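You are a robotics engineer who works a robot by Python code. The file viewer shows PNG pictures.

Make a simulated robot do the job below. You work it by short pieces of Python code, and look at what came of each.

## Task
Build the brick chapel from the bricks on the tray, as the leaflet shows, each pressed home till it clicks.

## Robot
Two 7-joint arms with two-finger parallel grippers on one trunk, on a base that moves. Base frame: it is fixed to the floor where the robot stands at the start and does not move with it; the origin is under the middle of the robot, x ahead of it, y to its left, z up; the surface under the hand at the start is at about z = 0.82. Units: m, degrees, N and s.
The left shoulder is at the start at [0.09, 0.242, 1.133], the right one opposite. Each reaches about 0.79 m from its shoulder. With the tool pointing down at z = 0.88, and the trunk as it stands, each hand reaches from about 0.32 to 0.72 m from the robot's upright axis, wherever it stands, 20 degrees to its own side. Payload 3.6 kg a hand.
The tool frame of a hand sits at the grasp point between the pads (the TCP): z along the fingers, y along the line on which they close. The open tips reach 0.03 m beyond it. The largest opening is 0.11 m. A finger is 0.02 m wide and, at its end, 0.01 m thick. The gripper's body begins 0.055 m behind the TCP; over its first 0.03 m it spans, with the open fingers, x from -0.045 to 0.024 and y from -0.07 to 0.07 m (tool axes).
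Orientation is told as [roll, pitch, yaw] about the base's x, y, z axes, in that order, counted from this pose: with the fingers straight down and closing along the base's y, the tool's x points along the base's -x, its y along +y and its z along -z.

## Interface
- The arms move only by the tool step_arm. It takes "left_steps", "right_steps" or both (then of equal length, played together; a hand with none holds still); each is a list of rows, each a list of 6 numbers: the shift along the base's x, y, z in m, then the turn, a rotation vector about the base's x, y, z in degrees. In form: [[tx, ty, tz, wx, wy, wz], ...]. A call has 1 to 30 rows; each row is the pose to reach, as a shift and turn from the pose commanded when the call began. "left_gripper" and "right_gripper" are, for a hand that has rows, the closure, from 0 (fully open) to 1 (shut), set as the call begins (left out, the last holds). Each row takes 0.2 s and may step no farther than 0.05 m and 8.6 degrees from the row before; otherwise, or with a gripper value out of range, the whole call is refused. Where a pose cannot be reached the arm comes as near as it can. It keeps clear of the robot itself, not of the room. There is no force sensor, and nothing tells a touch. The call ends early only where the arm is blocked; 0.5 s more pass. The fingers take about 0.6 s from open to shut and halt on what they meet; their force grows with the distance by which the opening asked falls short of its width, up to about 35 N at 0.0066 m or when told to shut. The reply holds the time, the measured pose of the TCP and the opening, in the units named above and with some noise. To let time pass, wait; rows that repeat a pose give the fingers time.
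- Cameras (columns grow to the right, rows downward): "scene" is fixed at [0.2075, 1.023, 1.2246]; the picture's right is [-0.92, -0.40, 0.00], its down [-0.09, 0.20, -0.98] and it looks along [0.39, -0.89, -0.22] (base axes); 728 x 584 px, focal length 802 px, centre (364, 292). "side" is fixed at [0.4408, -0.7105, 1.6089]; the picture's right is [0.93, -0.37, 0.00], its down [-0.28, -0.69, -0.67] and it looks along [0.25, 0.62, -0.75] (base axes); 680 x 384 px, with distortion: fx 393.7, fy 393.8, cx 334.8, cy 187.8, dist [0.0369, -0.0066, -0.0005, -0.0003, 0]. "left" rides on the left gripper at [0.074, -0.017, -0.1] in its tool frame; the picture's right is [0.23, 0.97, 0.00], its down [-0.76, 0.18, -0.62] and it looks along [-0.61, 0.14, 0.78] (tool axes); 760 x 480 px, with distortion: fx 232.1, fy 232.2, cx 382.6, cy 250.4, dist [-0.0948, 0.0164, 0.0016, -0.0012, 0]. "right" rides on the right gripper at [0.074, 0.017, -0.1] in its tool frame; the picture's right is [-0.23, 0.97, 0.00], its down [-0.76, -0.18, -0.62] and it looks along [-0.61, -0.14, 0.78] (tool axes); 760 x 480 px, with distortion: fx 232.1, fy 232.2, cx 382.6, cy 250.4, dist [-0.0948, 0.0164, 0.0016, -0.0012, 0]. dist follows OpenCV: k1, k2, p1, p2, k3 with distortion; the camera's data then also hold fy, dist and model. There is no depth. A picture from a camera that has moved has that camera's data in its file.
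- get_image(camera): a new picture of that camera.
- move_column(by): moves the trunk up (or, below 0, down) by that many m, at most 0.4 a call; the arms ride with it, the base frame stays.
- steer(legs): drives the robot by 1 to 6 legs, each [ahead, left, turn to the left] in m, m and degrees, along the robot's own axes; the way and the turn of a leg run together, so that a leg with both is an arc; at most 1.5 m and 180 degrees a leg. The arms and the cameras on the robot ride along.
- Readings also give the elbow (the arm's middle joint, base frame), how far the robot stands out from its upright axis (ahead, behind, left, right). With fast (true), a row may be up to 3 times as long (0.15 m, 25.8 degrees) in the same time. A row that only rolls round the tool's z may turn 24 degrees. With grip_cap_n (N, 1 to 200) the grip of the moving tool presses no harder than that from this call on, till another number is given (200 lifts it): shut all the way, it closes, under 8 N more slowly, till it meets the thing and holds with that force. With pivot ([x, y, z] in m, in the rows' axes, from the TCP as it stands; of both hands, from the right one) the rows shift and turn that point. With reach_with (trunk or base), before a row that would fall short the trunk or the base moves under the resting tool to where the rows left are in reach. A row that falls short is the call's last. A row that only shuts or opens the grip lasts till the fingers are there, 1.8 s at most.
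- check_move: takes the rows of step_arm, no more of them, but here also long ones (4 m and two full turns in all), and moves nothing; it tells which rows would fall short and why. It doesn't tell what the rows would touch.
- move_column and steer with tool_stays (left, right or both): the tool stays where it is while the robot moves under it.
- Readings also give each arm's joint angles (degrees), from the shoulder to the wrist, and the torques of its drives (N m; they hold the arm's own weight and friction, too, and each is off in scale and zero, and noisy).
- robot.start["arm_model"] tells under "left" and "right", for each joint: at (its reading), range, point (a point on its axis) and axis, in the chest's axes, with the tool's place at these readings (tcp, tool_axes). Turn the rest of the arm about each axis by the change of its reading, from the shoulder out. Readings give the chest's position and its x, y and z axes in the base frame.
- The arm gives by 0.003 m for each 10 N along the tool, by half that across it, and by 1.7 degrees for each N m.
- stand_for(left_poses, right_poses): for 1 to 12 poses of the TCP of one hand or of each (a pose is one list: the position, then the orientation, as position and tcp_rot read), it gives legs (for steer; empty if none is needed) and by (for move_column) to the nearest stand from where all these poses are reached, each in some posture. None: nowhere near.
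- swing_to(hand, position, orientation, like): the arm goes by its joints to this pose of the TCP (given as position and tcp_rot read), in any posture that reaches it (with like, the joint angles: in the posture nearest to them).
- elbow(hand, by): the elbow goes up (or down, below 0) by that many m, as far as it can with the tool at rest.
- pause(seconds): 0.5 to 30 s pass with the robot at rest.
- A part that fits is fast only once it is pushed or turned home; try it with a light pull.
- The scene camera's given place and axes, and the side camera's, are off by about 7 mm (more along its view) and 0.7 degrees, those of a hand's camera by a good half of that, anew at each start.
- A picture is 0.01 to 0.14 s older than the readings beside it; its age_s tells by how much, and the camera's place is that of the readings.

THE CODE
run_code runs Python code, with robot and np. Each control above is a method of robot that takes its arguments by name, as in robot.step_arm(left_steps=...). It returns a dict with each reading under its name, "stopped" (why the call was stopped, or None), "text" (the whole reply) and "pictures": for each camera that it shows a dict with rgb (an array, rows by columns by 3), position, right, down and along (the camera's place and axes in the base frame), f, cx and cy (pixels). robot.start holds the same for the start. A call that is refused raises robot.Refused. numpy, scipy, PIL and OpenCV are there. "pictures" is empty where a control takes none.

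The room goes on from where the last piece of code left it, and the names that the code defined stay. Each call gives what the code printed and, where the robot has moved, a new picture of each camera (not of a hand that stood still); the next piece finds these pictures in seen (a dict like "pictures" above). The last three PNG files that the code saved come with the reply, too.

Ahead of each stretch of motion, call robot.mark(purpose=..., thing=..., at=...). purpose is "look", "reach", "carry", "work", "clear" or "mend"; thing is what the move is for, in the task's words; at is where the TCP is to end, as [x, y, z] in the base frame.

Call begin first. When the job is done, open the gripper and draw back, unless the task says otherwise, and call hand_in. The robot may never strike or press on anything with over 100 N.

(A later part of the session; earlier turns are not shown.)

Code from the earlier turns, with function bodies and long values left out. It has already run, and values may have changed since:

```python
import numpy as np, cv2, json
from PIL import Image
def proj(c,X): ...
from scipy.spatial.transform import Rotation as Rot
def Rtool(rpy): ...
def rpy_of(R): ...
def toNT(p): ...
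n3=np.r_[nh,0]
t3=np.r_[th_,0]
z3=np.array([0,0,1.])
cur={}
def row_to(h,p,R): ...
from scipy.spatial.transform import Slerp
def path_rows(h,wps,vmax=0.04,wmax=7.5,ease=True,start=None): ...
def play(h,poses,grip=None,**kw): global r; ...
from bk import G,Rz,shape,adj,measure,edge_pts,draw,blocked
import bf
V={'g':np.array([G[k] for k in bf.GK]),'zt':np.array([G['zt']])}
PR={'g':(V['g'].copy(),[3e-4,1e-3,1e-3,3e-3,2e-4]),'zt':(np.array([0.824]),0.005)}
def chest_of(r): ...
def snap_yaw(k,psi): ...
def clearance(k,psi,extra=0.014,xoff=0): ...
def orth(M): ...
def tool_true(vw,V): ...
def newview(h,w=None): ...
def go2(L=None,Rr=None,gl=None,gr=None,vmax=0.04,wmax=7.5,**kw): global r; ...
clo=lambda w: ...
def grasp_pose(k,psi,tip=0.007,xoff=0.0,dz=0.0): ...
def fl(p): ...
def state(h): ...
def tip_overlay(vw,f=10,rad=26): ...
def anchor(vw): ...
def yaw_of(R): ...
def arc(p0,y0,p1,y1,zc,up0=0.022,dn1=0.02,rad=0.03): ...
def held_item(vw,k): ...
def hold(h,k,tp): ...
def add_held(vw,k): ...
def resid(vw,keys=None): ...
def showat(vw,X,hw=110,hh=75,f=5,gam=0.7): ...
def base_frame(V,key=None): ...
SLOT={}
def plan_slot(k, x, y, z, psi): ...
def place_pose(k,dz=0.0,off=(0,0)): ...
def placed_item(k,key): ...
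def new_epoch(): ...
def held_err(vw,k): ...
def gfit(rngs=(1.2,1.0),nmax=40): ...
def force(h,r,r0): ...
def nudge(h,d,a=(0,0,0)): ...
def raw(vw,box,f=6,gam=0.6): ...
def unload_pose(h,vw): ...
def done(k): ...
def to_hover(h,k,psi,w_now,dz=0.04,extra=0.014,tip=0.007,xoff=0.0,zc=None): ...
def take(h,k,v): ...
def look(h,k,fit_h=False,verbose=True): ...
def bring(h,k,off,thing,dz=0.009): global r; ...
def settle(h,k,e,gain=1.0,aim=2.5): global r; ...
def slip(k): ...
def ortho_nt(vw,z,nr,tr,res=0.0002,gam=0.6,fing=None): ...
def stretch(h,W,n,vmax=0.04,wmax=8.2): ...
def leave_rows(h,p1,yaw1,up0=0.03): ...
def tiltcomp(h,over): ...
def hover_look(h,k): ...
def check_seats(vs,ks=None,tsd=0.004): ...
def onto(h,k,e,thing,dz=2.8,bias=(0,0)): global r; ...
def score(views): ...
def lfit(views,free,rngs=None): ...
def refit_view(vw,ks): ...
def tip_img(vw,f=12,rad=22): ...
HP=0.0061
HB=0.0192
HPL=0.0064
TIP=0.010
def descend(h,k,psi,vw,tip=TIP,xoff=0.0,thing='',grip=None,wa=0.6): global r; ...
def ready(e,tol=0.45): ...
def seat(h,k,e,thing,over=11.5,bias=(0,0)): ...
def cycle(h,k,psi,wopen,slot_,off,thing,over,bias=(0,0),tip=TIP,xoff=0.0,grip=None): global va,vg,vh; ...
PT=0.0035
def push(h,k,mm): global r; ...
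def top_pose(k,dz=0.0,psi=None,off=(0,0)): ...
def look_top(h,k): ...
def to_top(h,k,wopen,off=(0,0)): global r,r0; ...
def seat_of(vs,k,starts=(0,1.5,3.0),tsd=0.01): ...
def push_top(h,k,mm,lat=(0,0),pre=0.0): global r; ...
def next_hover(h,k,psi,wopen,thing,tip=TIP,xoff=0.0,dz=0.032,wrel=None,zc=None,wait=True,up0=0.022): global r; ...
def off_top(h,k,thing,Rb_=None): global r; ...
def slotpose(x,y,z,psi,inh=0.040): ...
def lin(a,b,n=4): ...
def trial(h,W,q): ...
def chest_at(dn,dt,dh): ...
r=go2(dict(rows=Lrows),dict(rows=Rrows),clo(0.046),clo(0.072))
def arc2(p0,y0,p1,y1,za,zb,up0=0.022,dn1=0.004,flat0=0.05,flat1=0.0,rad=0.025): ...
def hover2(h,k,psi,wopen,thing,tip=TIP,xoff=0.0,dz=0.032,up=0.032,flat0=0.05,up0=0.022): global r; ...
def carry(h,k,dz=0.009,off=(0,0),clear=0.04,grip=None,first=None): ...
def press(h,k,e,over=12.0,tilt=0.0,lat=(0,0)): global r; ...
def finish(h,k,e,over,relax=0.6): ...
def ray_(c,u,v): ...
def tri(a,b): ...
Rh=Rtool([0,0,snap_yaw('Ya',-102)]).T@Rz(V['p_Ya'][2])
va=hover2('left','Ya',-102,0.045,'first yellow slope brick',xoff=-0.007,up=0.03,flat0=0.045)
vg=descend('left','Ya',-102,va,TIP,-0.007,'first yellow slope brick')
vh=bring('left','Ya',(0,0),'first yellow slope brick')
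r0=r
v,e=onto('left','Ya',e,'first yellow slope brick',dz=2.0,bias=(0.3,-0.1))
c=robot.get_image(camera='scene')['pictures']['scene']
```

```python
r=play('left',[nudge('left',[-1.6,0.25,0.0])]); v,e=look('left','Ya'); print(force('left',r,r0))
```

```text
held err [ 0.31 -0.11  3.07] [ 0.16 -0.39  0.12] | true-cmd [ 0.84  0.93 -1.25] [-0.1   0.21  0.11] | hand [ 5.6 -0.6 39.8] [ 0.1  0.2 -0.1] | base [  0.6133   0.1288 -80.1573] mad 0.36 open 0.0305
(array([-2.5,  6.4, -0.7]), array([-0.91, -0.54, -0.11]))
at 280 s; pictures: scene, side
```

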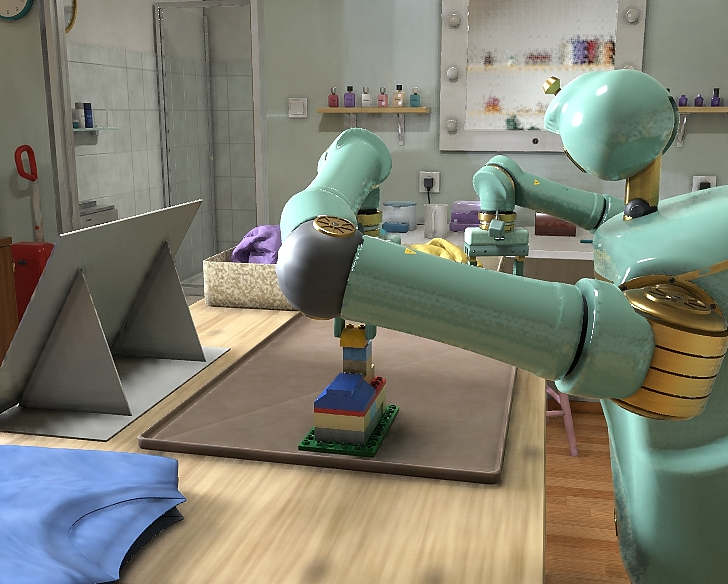

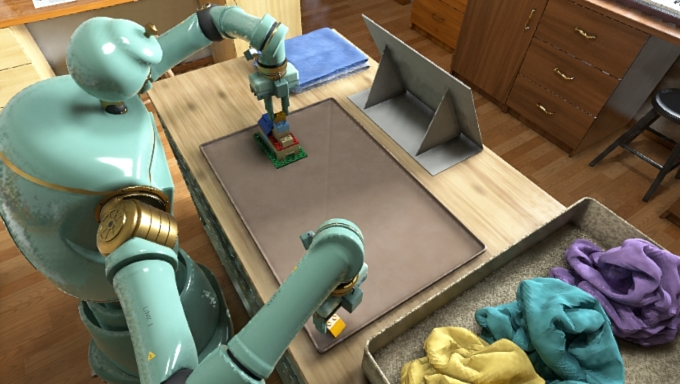

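```python
v,e=finish('left','Ya',e,7.5,relax=0.4)
c=robot.get_image(camera='scene')['pictures']['scene']; Image.fromarray(c['rgb'][305:395,310:400]).resize((810,810),Image.BICUBIC).save('a.png')
```

```text
left pos [0.617, 0.1069, 0.9716] rot [0.1, 0.0, -80.1] open 0.0305 q [122.0, 19.6, -78.5, 98.2, 151.6, -130.3, 44.7] elbow [0.5302, 0.3737, 1.088] err mm [-0.2 -0.3  0.4] t 281.3
held err [ 0.36  0.38 -0.04] [ 0.02 -0.26  0.14] | true-cmd [-0.09  0.42  0.77] [0.03 0.08 0.16] | hand [ 5.6 -0.6 39.8] [ 0.1  0.2 -0.1] | base [  0.6133   0.1286 -80.1307] mad 0.35 open 0.0305
slip px (0.98, array([-0.02, -0.01], dtype=float32)) went down 3.1, reads -0.0
at 281 s; pictures: scene, left, side, b.png, a.png
```

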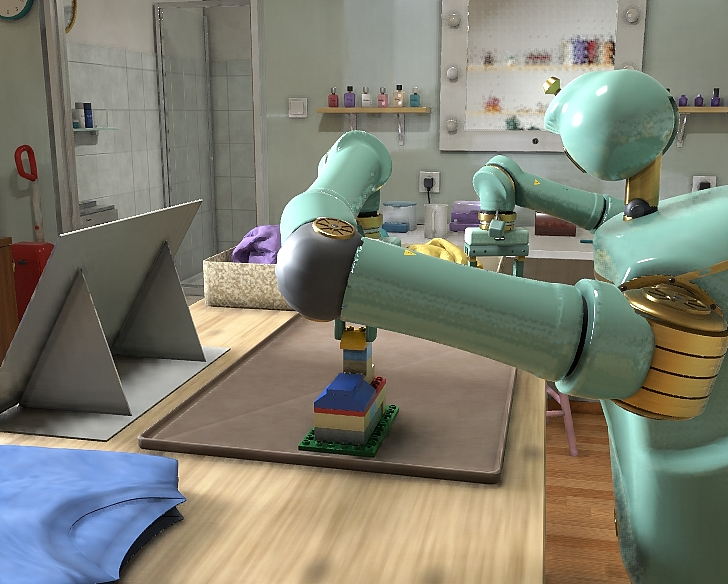

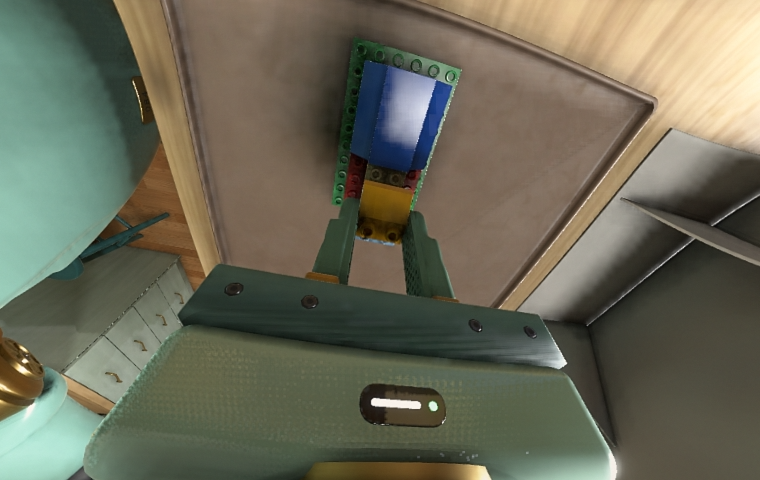

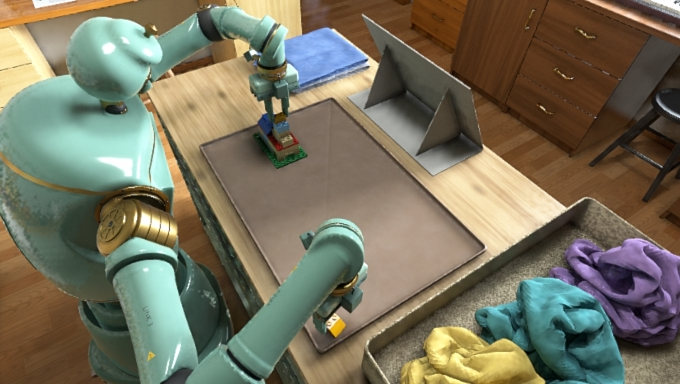

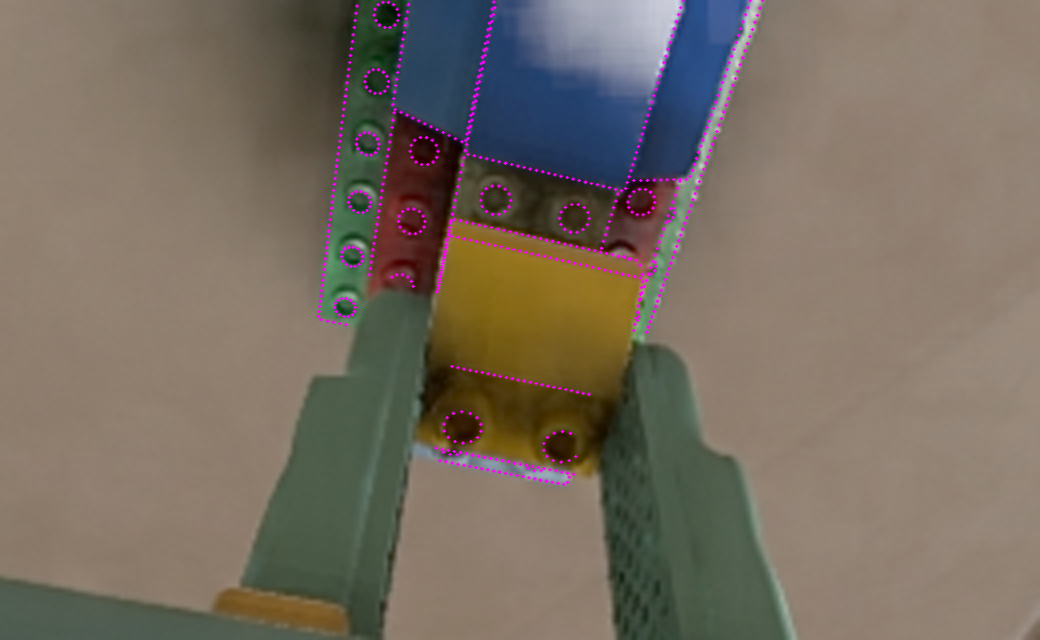

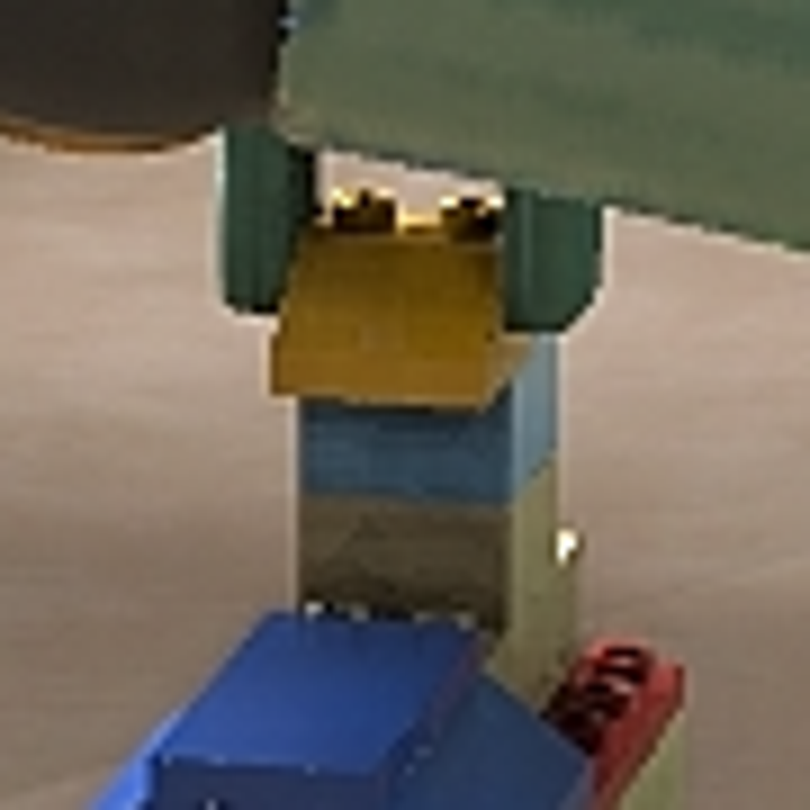

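```python
done('Ya')
va=hover_look('right','Yb')
Rh=Rtool([0,0,snap_yaw('Yb',-74)]).T@Rz(V['p_Yb'][2]); print('high side in tool axes',np.round(Rh@[0,1,0],2)); assert (Rh@[0,1,0])[0]>0.9
h='right'; k='Yb'; XO=0.003
pt,Rt=tool_true(va,V); print('hover true-cmd',np.round((pt-cur[h][0])*1000,1))
cur[h]=(cur[h][0]+0.6*(pt-cur[h][0]),Slerp([0,1],Rot.from_matrix([cur[h][1],Rt]))([0.6]).as_matrix()[0]); gp=grasp_pose(k,-74,TIP,XO)
pk=0.61*n3+0.30*t3+1.0*z3
Lrows=leave_rows('left',pk,yaw_of(cur['left'][1]),up0=0.022)
Rd=path_rows(h,[(gp[0]+[0,0,0.025],gp[1]),gp],0.016)
Rrows=[cur[h]]*(len(Lrows)-len(Rd))+Rd; print(len(Lrows),len(Rd))
t_=robot.check_move(left_steps=[[float(x) for x in row_to('left',*q)] for q in Lrows],right_steps=[[float(x) for x in row_to('right',*q)] for q in Rrows])['text']; print(t_); assert 'short' not in t_
robot.mark(purpose='reach',thing='second yellow slope brick',at=fl(gp[0]))
r=go2(dict(rows=Lrows),dict(rows=Rrows),clo(0.06),clo(0.045)); state('left'); state('right')
vg=newview(h); o=lfit([vg],[]); old=V['p_'+k].copy(); PR['p_'+k]=(old,[0.001,0.001,1.0]); o=lfit([va,vg],['p_'+k],(1.3,1.3,1.0)); PR.pop('p_'+k)
p,R=tool_true(vg,V); print('at grasp: true-cmd',np.round((p-cur[h][0])*1000,2),np.round(rpy_of(R)-rpy_of(cur[h][1]),2),'mad',round(o['mad'],2),resid(vg,[k]),'in hand',np.round((np.r_[V['p_'+k][:2],V['zt'][0]]-p)@R*1000,1))
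Image.fromarray(showat(vg,np.r_[V['p_'+k][:2],0.83],150,100,3)).save('c.png')
```

```text
hover fit 0.14 {'Yb': (94, 0.1)} moved [0.36 0.29 0.24] view [ 0.4 -0.2  0.2  0.2  0.3  0.7]
high side in tool axes [ 1. -0.  0.]
hover true-cmd [ 2.3  1.5 -0.7]
11 5
every row is in reach
left pos [0.5456, 0.4067, 0.9984] rot [0.0, 0.0, -80.2] open 0.0603 q [155.2, 70.4, -109.6, 114.7, 162.8, -133.3, 10.1] elbow [0.3197, 0.5631, 1.1025] err mm [ 0.5  0.6 -1.6] t 284.4
right pos [0.5622, -0.4216, 0.8628] rot [0.0, 0.4, -63.3] open 0.0445 q [138.1, 96.2, -109.0, 117.4, -131.2, 124.1, -134.2] elbow [0.2948, -0.5154, 1.0027] err mm [ 0.9 -1.9 -0.9] t 284.4
at grasp: true-cmd [ 0.16 -0.14  0.45] [ 0.09  0.43 -0.  ] mad 0.15 {'Yb': (125, 0.18)} in hand [-3.2 -0.4 40.4]
at 284 s; pictures: scene, right, left, side, c.png
```

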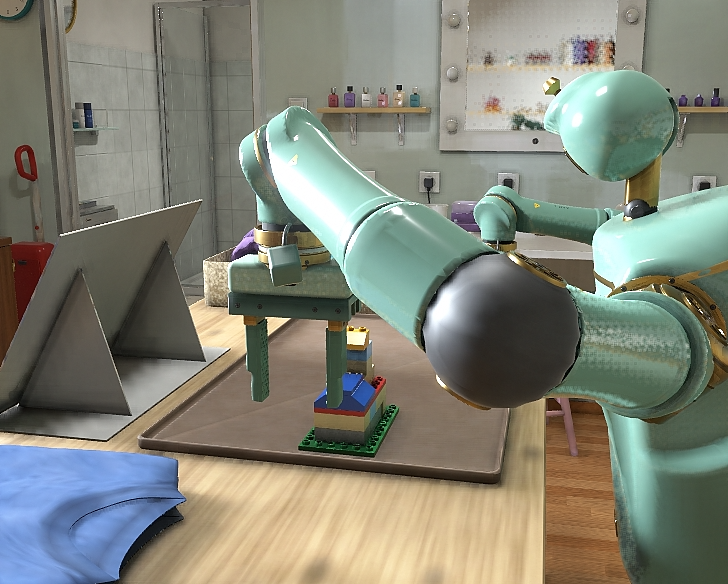

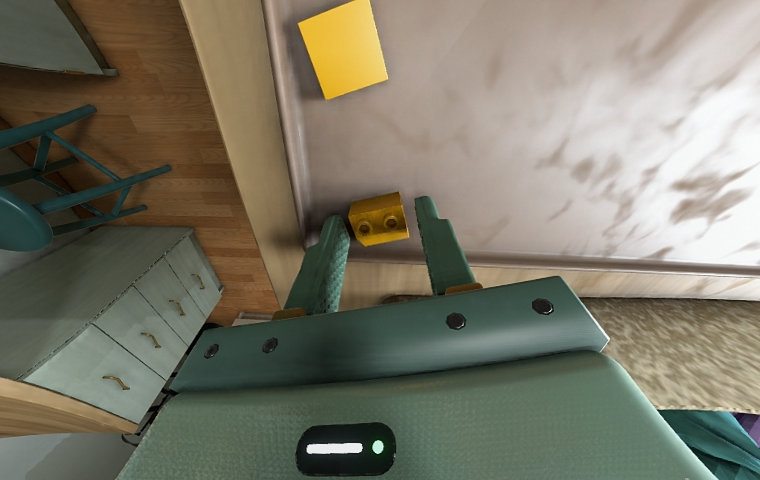

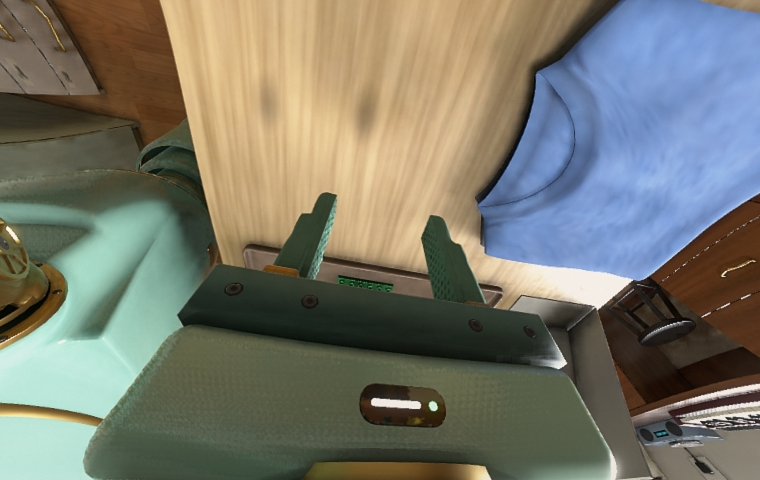

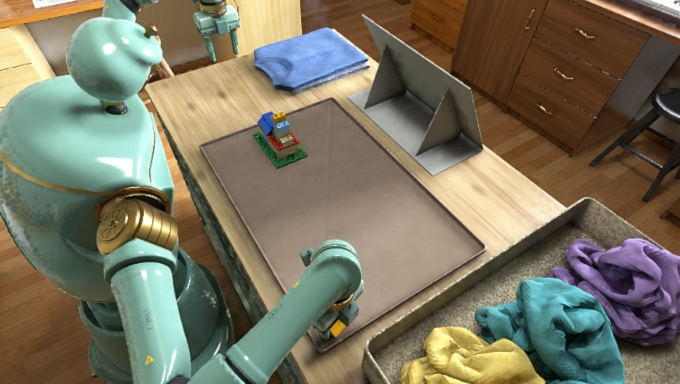

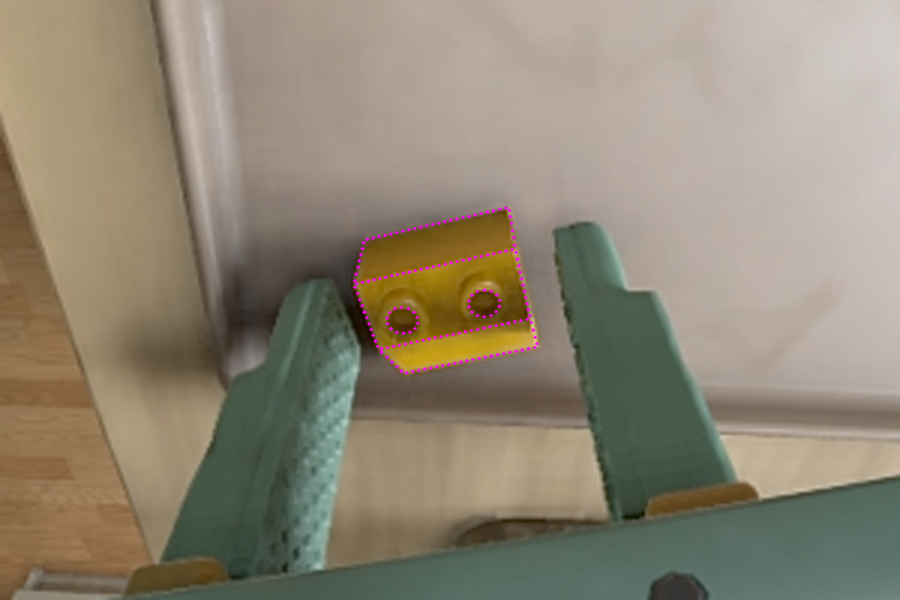

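```python
CZ=0.034
take('right','Yb',vg); plan_slot('Yb',-0.048,0,HP+5*HB+HPL,-90); print('high side in base',SLOT['Yb']['R']@[0,1,0])
assert (SLOT['Yb']['R']@[0,1,0])[0]>0.9
vh=bring('right','Yb',(-0.003,0),'second yellow slope brick'); e=held_err(vh,'Yb'); print(seat_of([vh],'Ya'))
```

```text
high side in base [1. 0. 0.]
right pos [0.6217, 0.0797, 0.9814] rot [0.1, -0.3, -80.4] open 0.0305 q [130.0, 7.7, -88.7, 86.5, -108.9, 117.4, -55.1] elbow [0.5638, -0.1999, 1.1342] err mm [ 0.2 -1.8 -0.2] t 289.5
held err [-2.74  0.85  8.49] [ 0.01  0.61 -0.3 ] | true-cmd [-2.04 -0.92 -0.59] [-0.09 -0.31 -0.41] | hand [-3.4 -0.2 40.4] [-0.1 -0.3  0. ] | base [  0.612    0.1272 -80.2583] mad 0.36 open 0.0305
{'base': (203, 0.27), 'Ra': (75, 0.32), 'Sb': (72, 0.29), 'Sa': (40, 0.24), 'tileB': (100, 0.23), 'Ta': (22, 0.22), 'T22': (1, 0.8), 'Ba': (9, 0.59), 'Ya': (133, 0.23), 'Yb': (67, 0.18)}
Ya dz -0.02(0.26) tilt [0.1 0. ] n=134
at 289 s; pictures: scene, right, side, a.png
```

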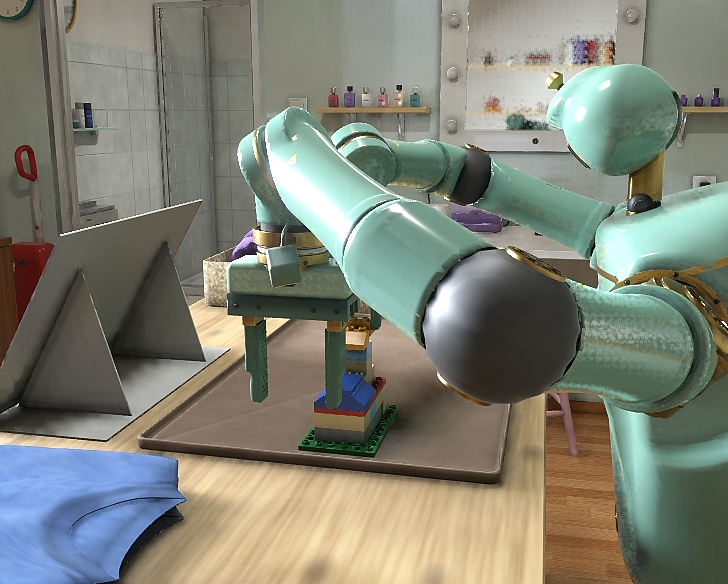

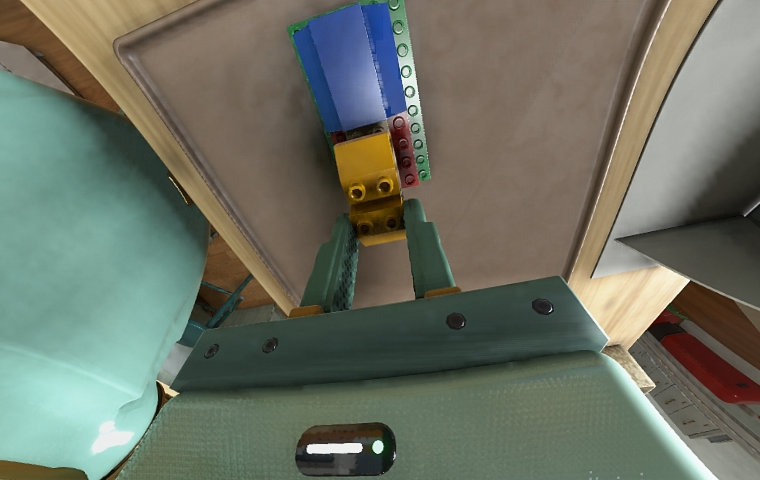

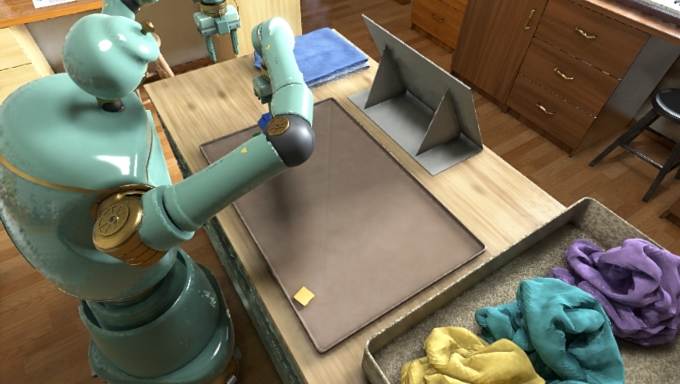

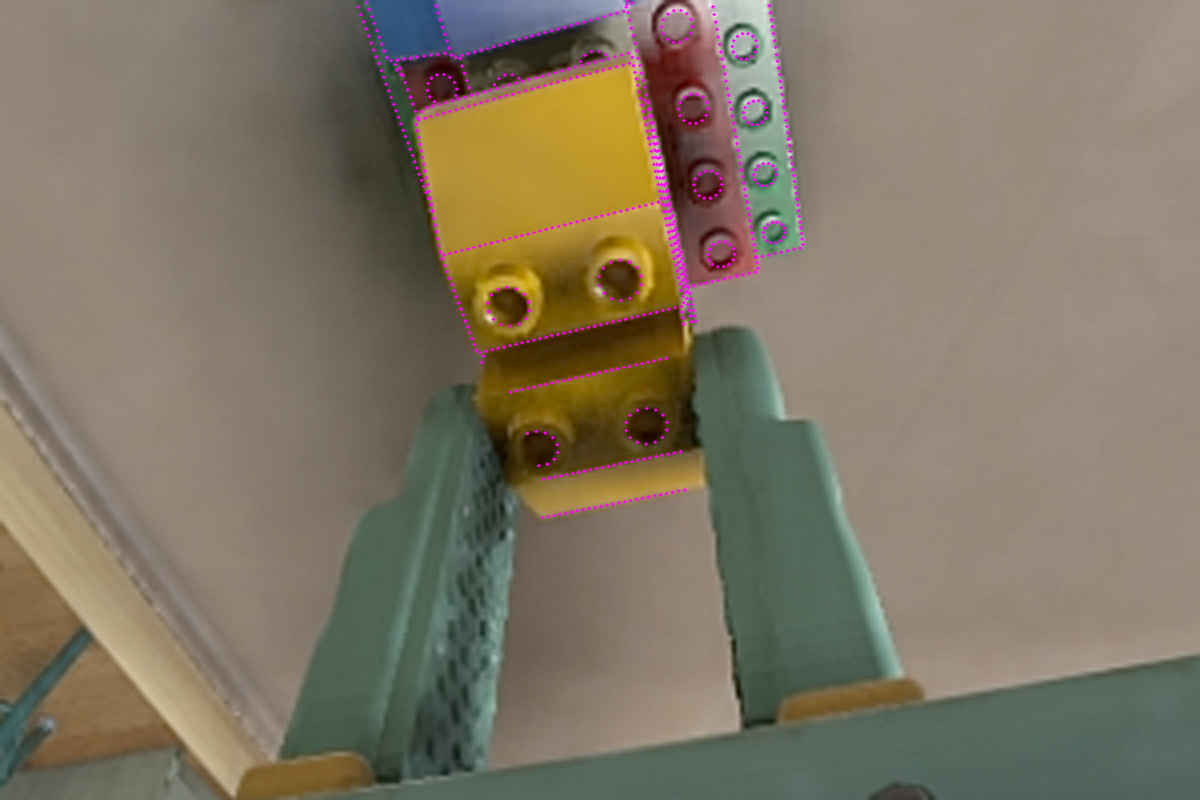

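```python
r0=r
v,e=onto('right','Yb',e,'second yellow slope brick',dz=2.5,bias=(-0.15,0)); print(ready(e))
if ready(e): v,e=finish('right','Yb',e,8.0,relax=0.3)
```

```text
held err [-0.67 -1.54  4.26] [-0.13  0.46  0.25] | true-cmd [ 1.03 -2.4   1.18] [ 0.05 -0.17 -0.12] | hand [-3.4 -0.2 40.4] [-0.1 -0.3  0. ] | base [  0.6135   0.1261 -80.2194] mad 0.4 open 0.0305
False
at 290 s; pictures: scene, right, side
```

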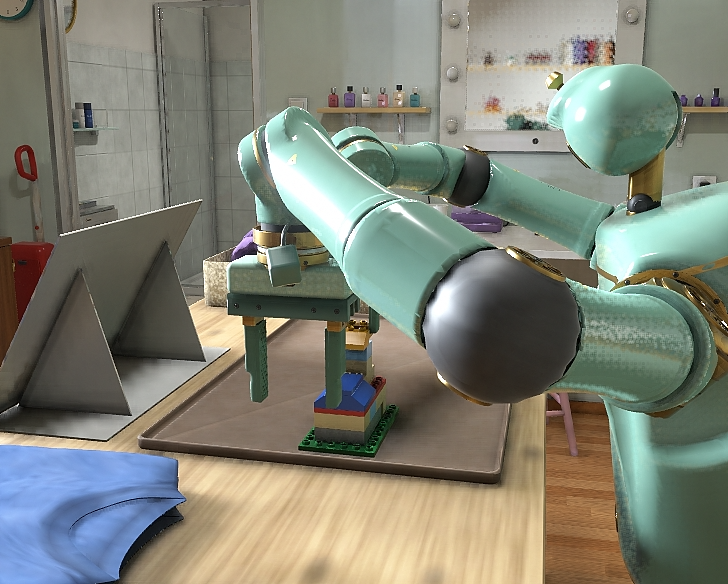

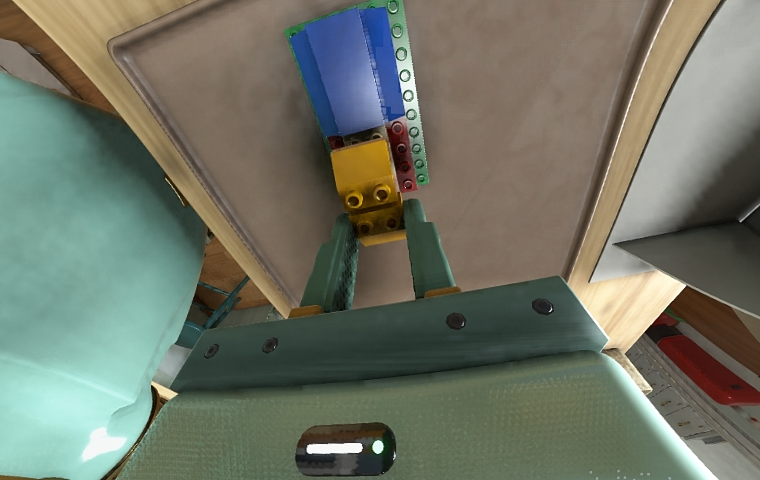

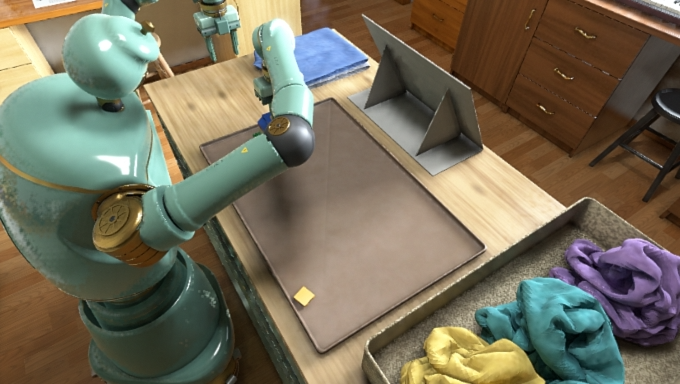

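```python
v,e=settle('right','Yb',e,1.1,3.3); print(ready(e))
Image.fromarray(showat(v,v['items']['Yb'][1](V)[1]+[0,0.02,0],100,100,5)).save('b.png')
```

```text
held err [-0.18 -0.73  4.41] [-0.02  0.54  0.26] | true-cmd [ 0.45 -1.38  1.11] [-0.06 -0.25 -0.22] | hand [-3.4 -0.2 40.4] [-0.1 -0.3  0. ] | base [  0.612    0.1271 -80.3331] mad 0.37 open 0.0305
False
at 291 s; pictures: scene, side, b.png
```

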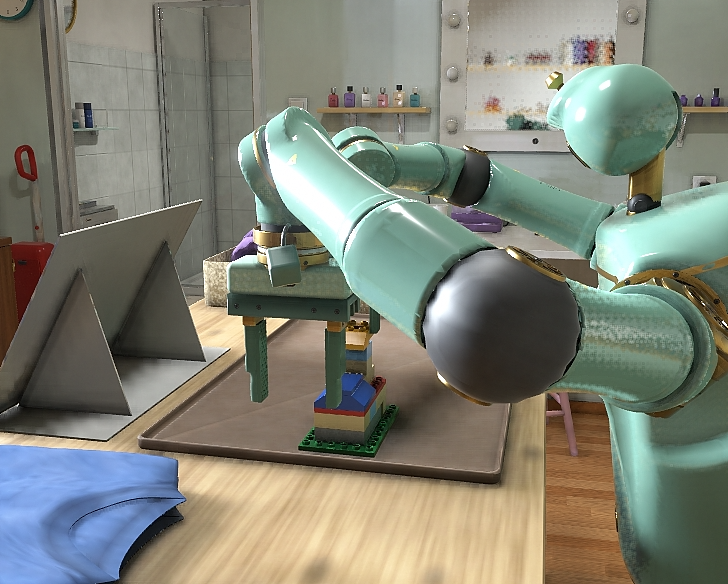

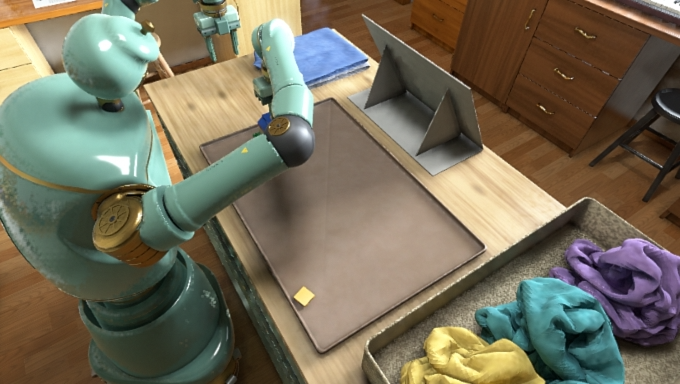

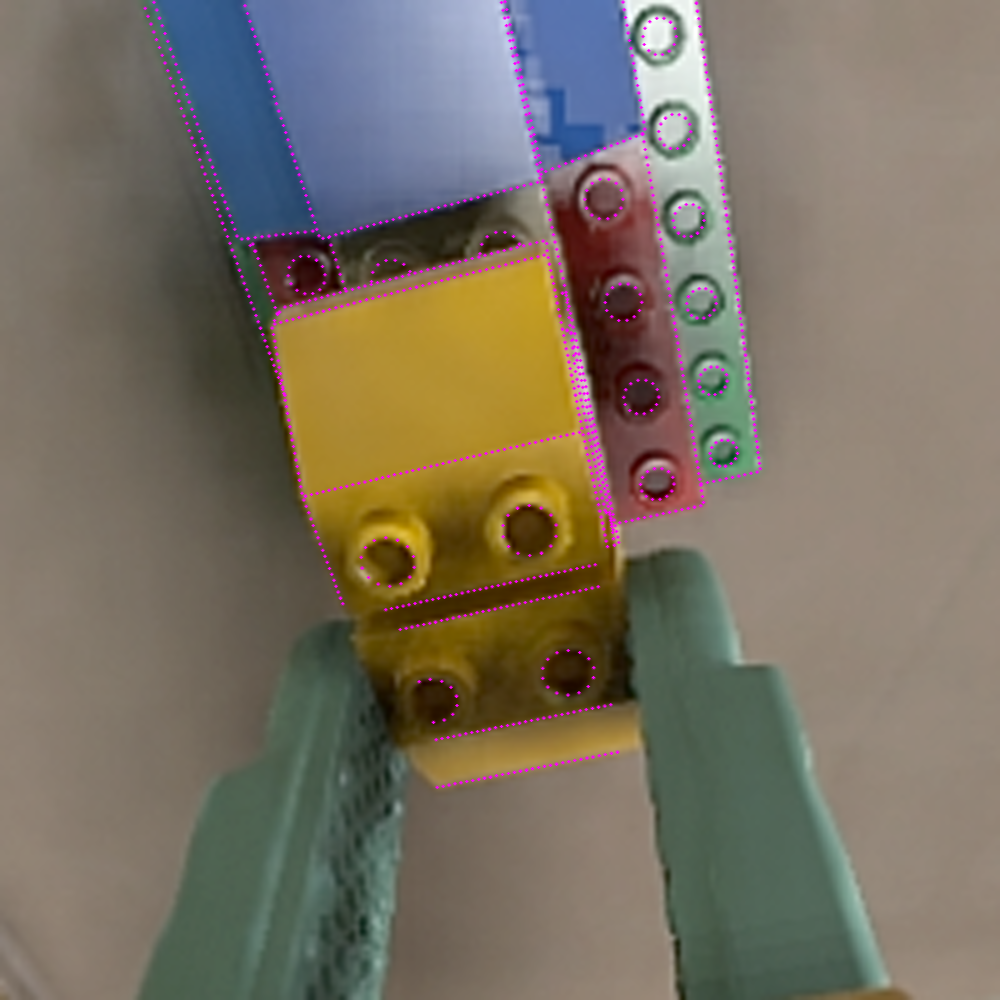

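```python
r=play('right',[nudge('right',[0.0,0.85,-0.5])]); v,e=look('right','Yb'); print(ready(e))
if ready(e) and e[0][2]<4.1: v,e=finish('right','Yb',e,8.0,relax=0.3)
```

```text
held err [0.21 0.33 3.33] [0.03 0.65 0.21] | true-cmd [ 0.24 -1.    0.53] [-0.11 -0.36 -0.17] | hand [-3.4 -0.2 40.4] [-0.1 -0.3  0. ] | base [  0.612    0.1271 -80.2346] mad 0.37 open 0.0305
True
right pos [0.6219, 0.0827, 0.9723] rot [0.2, -0.2, -80.0] open 0.0305 q [129.1, 7.6, -88.9, 87.2, -109.2, 116.2, -54.2] elbow [0.5635, -0.1973, 1.1301] err mm [ 2.6 -1.5  0.5] t 292.3
held err [0.16 0.45 0.06] [-0.16  0.46  0.18] | true-cmd [ 1.25 -1.1   0.87] [ 0.08 -0.16 -0.19] | hand [-3.4 -0.2 40.4] [-0.1 -0.3  0. ] | base [  0.6133   0.1269 -80.2181] mad 0.4 open 0.0305
slip px (0.62, array([0.07, 0.22], dtype=float32)) went down 3.3, reads 0.1
at 292 s; pictures: scene, right, side, b.png
```

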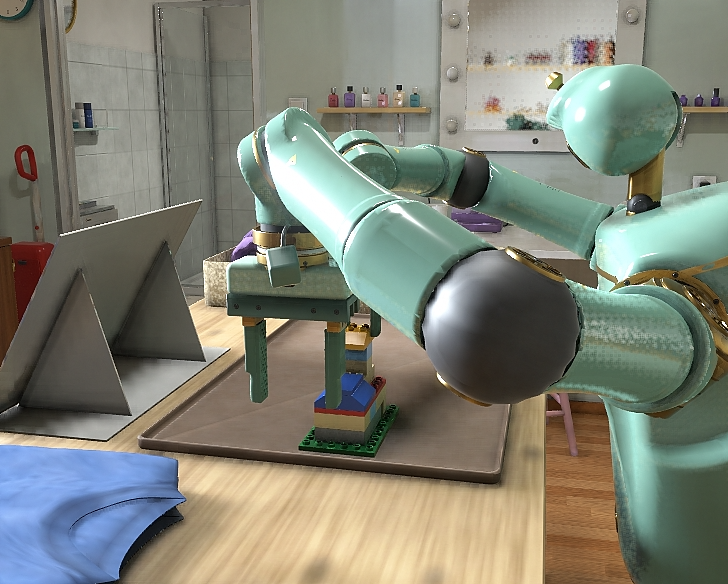

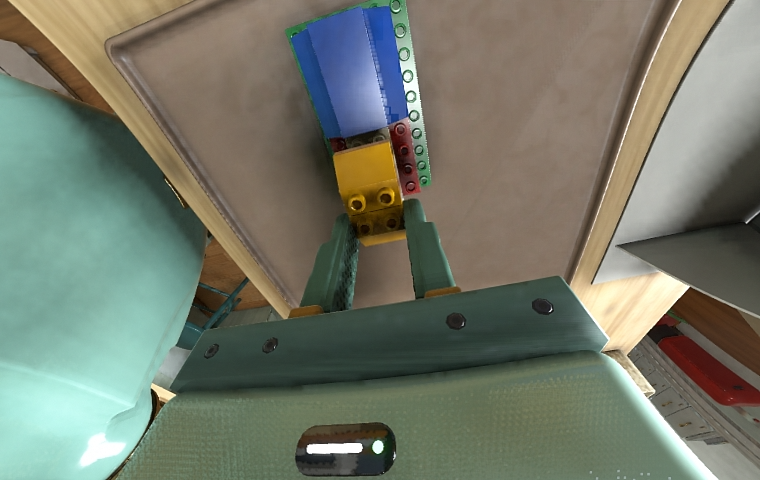

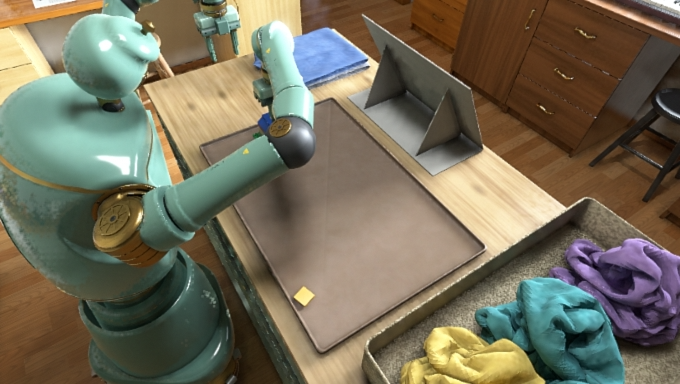

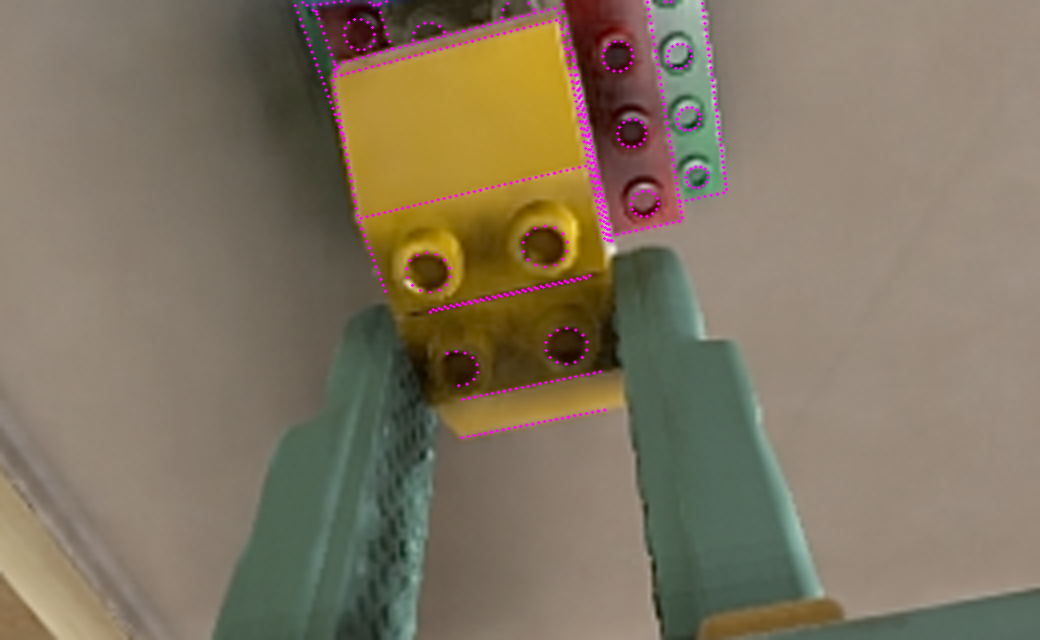

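```python
done('Yb')
vw=vg; cam=bf.camof(vw,V); im=vw['c']['rgb'].copy(); S=6; x0_,y0_=240,0
big=np.array(Image.fromarray(im[y0_:y0_+170,x0_:x0_+200]).resize((200*S,170*S),Image.BICUBIC))
def poly(P_,col,cl=True): cv2.polylines(big,[np.round((proj(cam,np.array(P_))-[x0_,y0_]+0.5)*S).astype('int32')],cl,col,1)
for psi,col in((-71,(255,0,255)),(-161,(0,0,255))):
    gp=grasp_pose('tileY',psi,PT); print(psi,snap_yaw('tileY',psi)-10.5,toNT(gp[0]))
    for sg in(-1,1): poly([gp[0]+gp[1]@[x,sg*y,0.0322] for x,y in((-.01,.022),(.01,.022),(.01,.0335),(-.01,.0335))],col)
for nn in(0.42,0.43,0.44): poly([nn*n3+tt*t3+z3*(V['zt'][0]+0.001) for tt in np.linspace(-0.50,-0.38,6)],(0,255,0),False)
Image.fromarray(big).save('a.png')
ch=chest_of(r); Rb_,pb_=base_frame(V); z11=HP+6*HB+HPL
for psi,pp in((-161,-180),(-161,-90)):
    trial('right',[grasp_pose('tileY',psi,PT,0,0.06),grasp_pose('tileY',psi,PT),grasp_pose('tileY',psi,PT,0,0.06),slotpose(-0.032,0,z11+0.03,pp,0.0335),slotpose(-0.032,0,z11-0.01,pp,0.0335)],r['right_joint angles'])
```

```text
-71 -71.88053166641521 [ 0.4565 -0.4301]
-161 -161.8805316664152 [ 0.4565 -0.4301]
   every row is in reach
     [ 0.456 -0.43 ] [ 130.   92.  -92.  132. -126.  132.  -32.] 0.0 elbow [ 0.21 -0.57] 1.03
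     [ 0.456 -0.43 ] [ 124.   94.  -99.  134. -126.  117.  -24.] 0.0 elbow [ 0.2  -0.56] 1.02
     [ 0.456 -0.43 ] [ 130.   92.  -92.  132. -126.  132.  -32.] 0.0 elbow [ 0.21 -0.57] 1.03
     [ 0.626 -0.019] [ 132.    4.  -85.   81. -111.  124.   30.] 0.0 elbow [ 0.52 -0.28] 1.15
     [ 0.626 -0.019] [ 127.    5.  -86.   85. -114.  120.   35.] 0.0 elbow [ 0.53 -0.29] 1.12
   every row is in reach
     [ 0.456 -0.43 ] [ 130.   92.  -92.  132. -126.  132.  -32.] 0.0 elbow [ 0.21 -0.57] 1.03
     [ 0.456 -0.43 ] [ 124.   94.  -99.  134. -126.  117.  -24.] 0.0 elbow [ 0.2  -0.56] 1.02
     [ 0.456 -0.43 ] [ 130.   92.  -92.  132. -126.  132.  -32.] 0.0 elbow [ 0.21 -0.57] 1.03
     [ 0.626 -0.019] [ 135.    5.  -90.   81. -105.  119.  -58.] 0.0 elbow [ 0.51 -0.28] 1.16
     [ 0.626 -0.019] [ 130.    5.  -90.   85. -107.  114.  -53.] 0.0 elbow [ 0.52 -0.29] 1.14
at 292 s; pictures: scene, side, a.png
```

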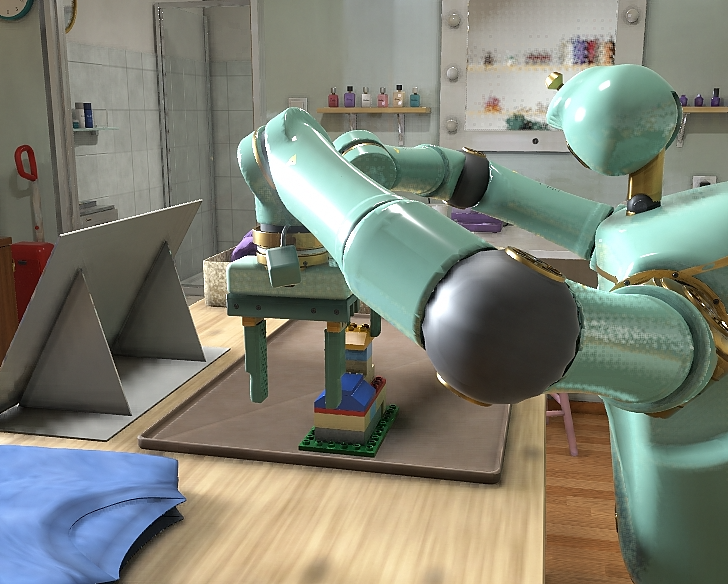

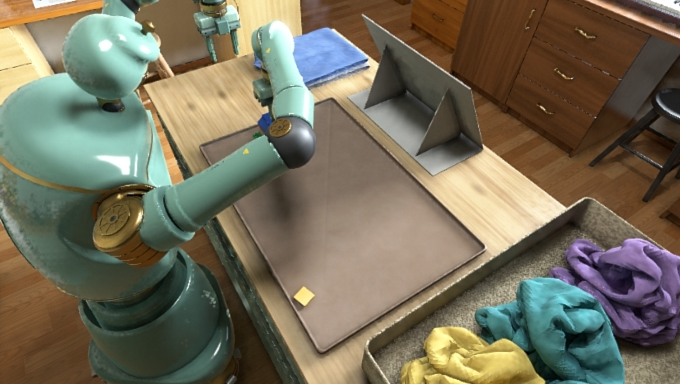

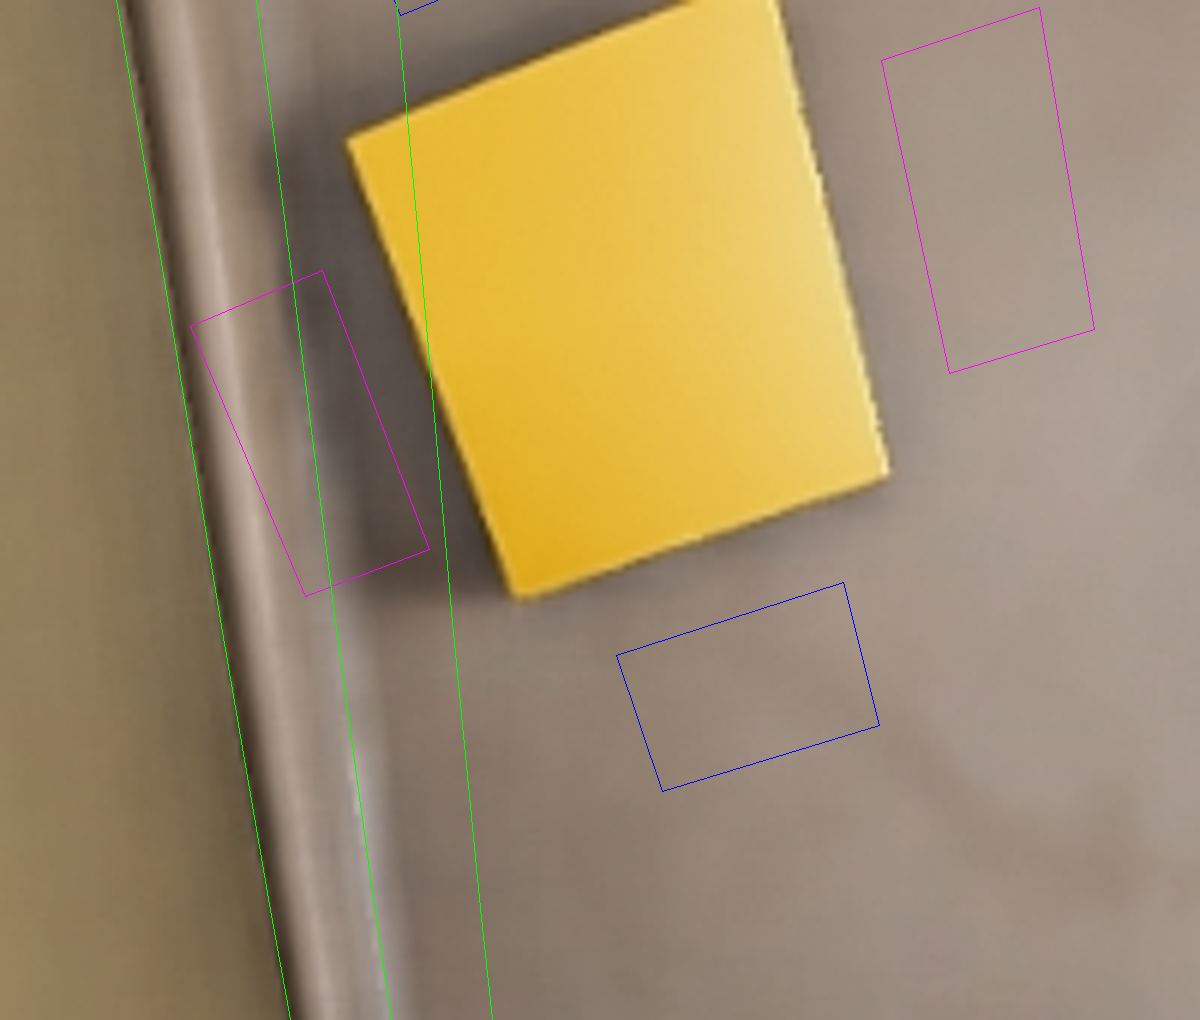

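```python
va=hover2('right','tileY',-162,0.043,'yellow 2x2 tile',tip=PT,xoff=0.0015,up=0.032,flat0=0.045)
```

```text
right pos [0.5261, -0.3399, 0.8905] rot [-0.1, -0.5, -151.5] open 0.0435 q [126.0, 92.4, -93.7, 132.7, -125.4, 125.6, -27.7] elbow [0.3066, -0.5165, 1.0258] err mm [-2.4 -0.9  1.3] t 296.1
hover fit 0.11 {'tileY': (79, 0.07)} moved [-0.5  -0.2   0.09] view [-0.  -0.3  0.3  0.6 -0.1 -0. ]
at 296 s; pictures: scene, right, side, c.png
```

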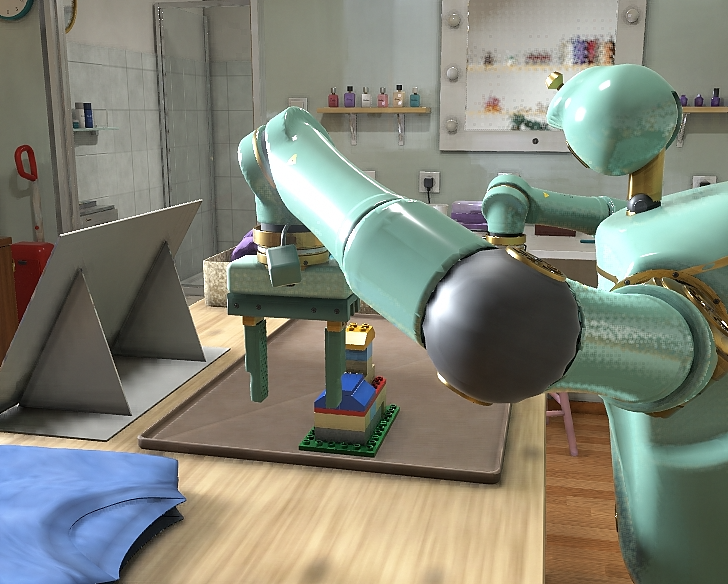

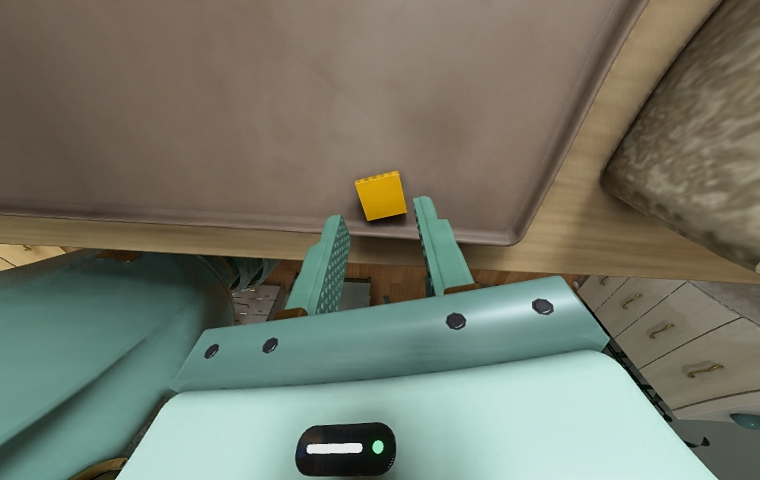

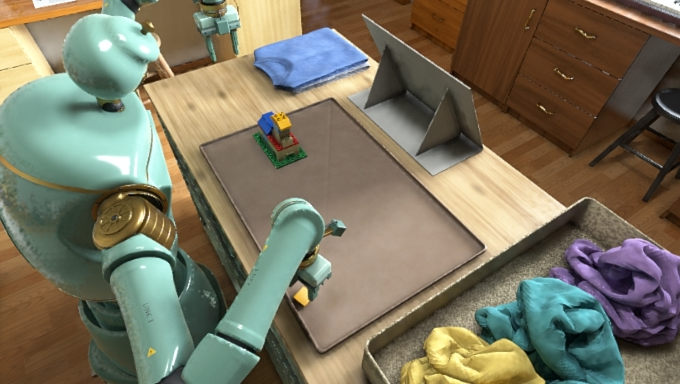

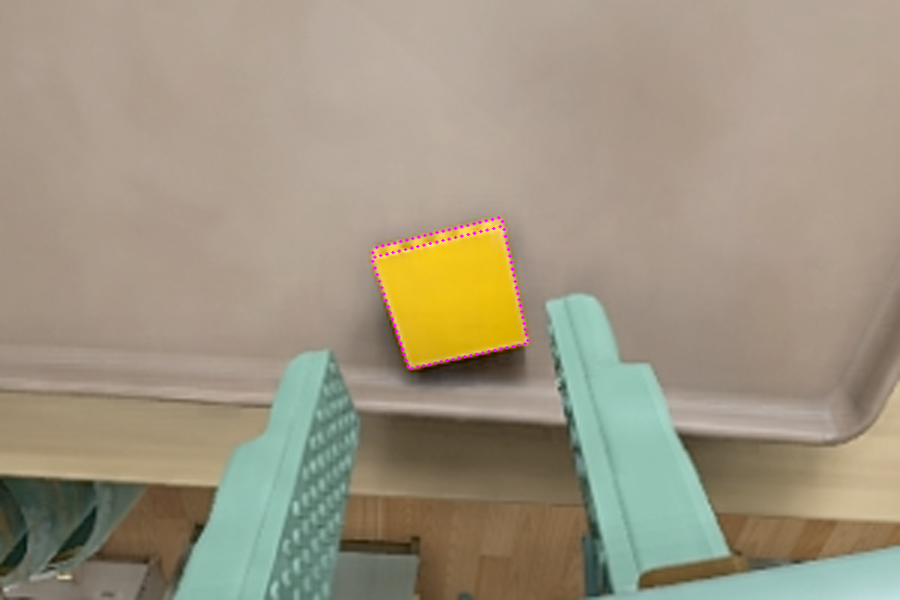

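```python
vg=descend('right','tileY',-162,va,PT,0.0015,'yellow 2x2 tile'); state('right')
Image.fromarray(showat(vg,np.r_[V['p_tileY'][:2],0.83],150,100,3)).save('c.png')
```

```text
hover true-cmd [-2.4  0.1  1.3]
at grasp: true-cmd [ 0.02 -0.25 -0.35] [-0.02 -0.06 -0.32] mad 0.17 {'tileY': (95, 0.12)} in hand [-0.8  0.  33.2]
right pos [0.5283, -0.3387, 0.857] rot [0.1, 0.0, -151.6] open 0.0435 q [121.9, 93.5, -96.9, 133.6, -125.4, 116.6, -23.4] elbow [0.3023, -0.5188, 1.0225] err mm [ 0.3  0.5 -0.2] t 297.2
at 297 s; pictures: scene, right, side, c.png
```

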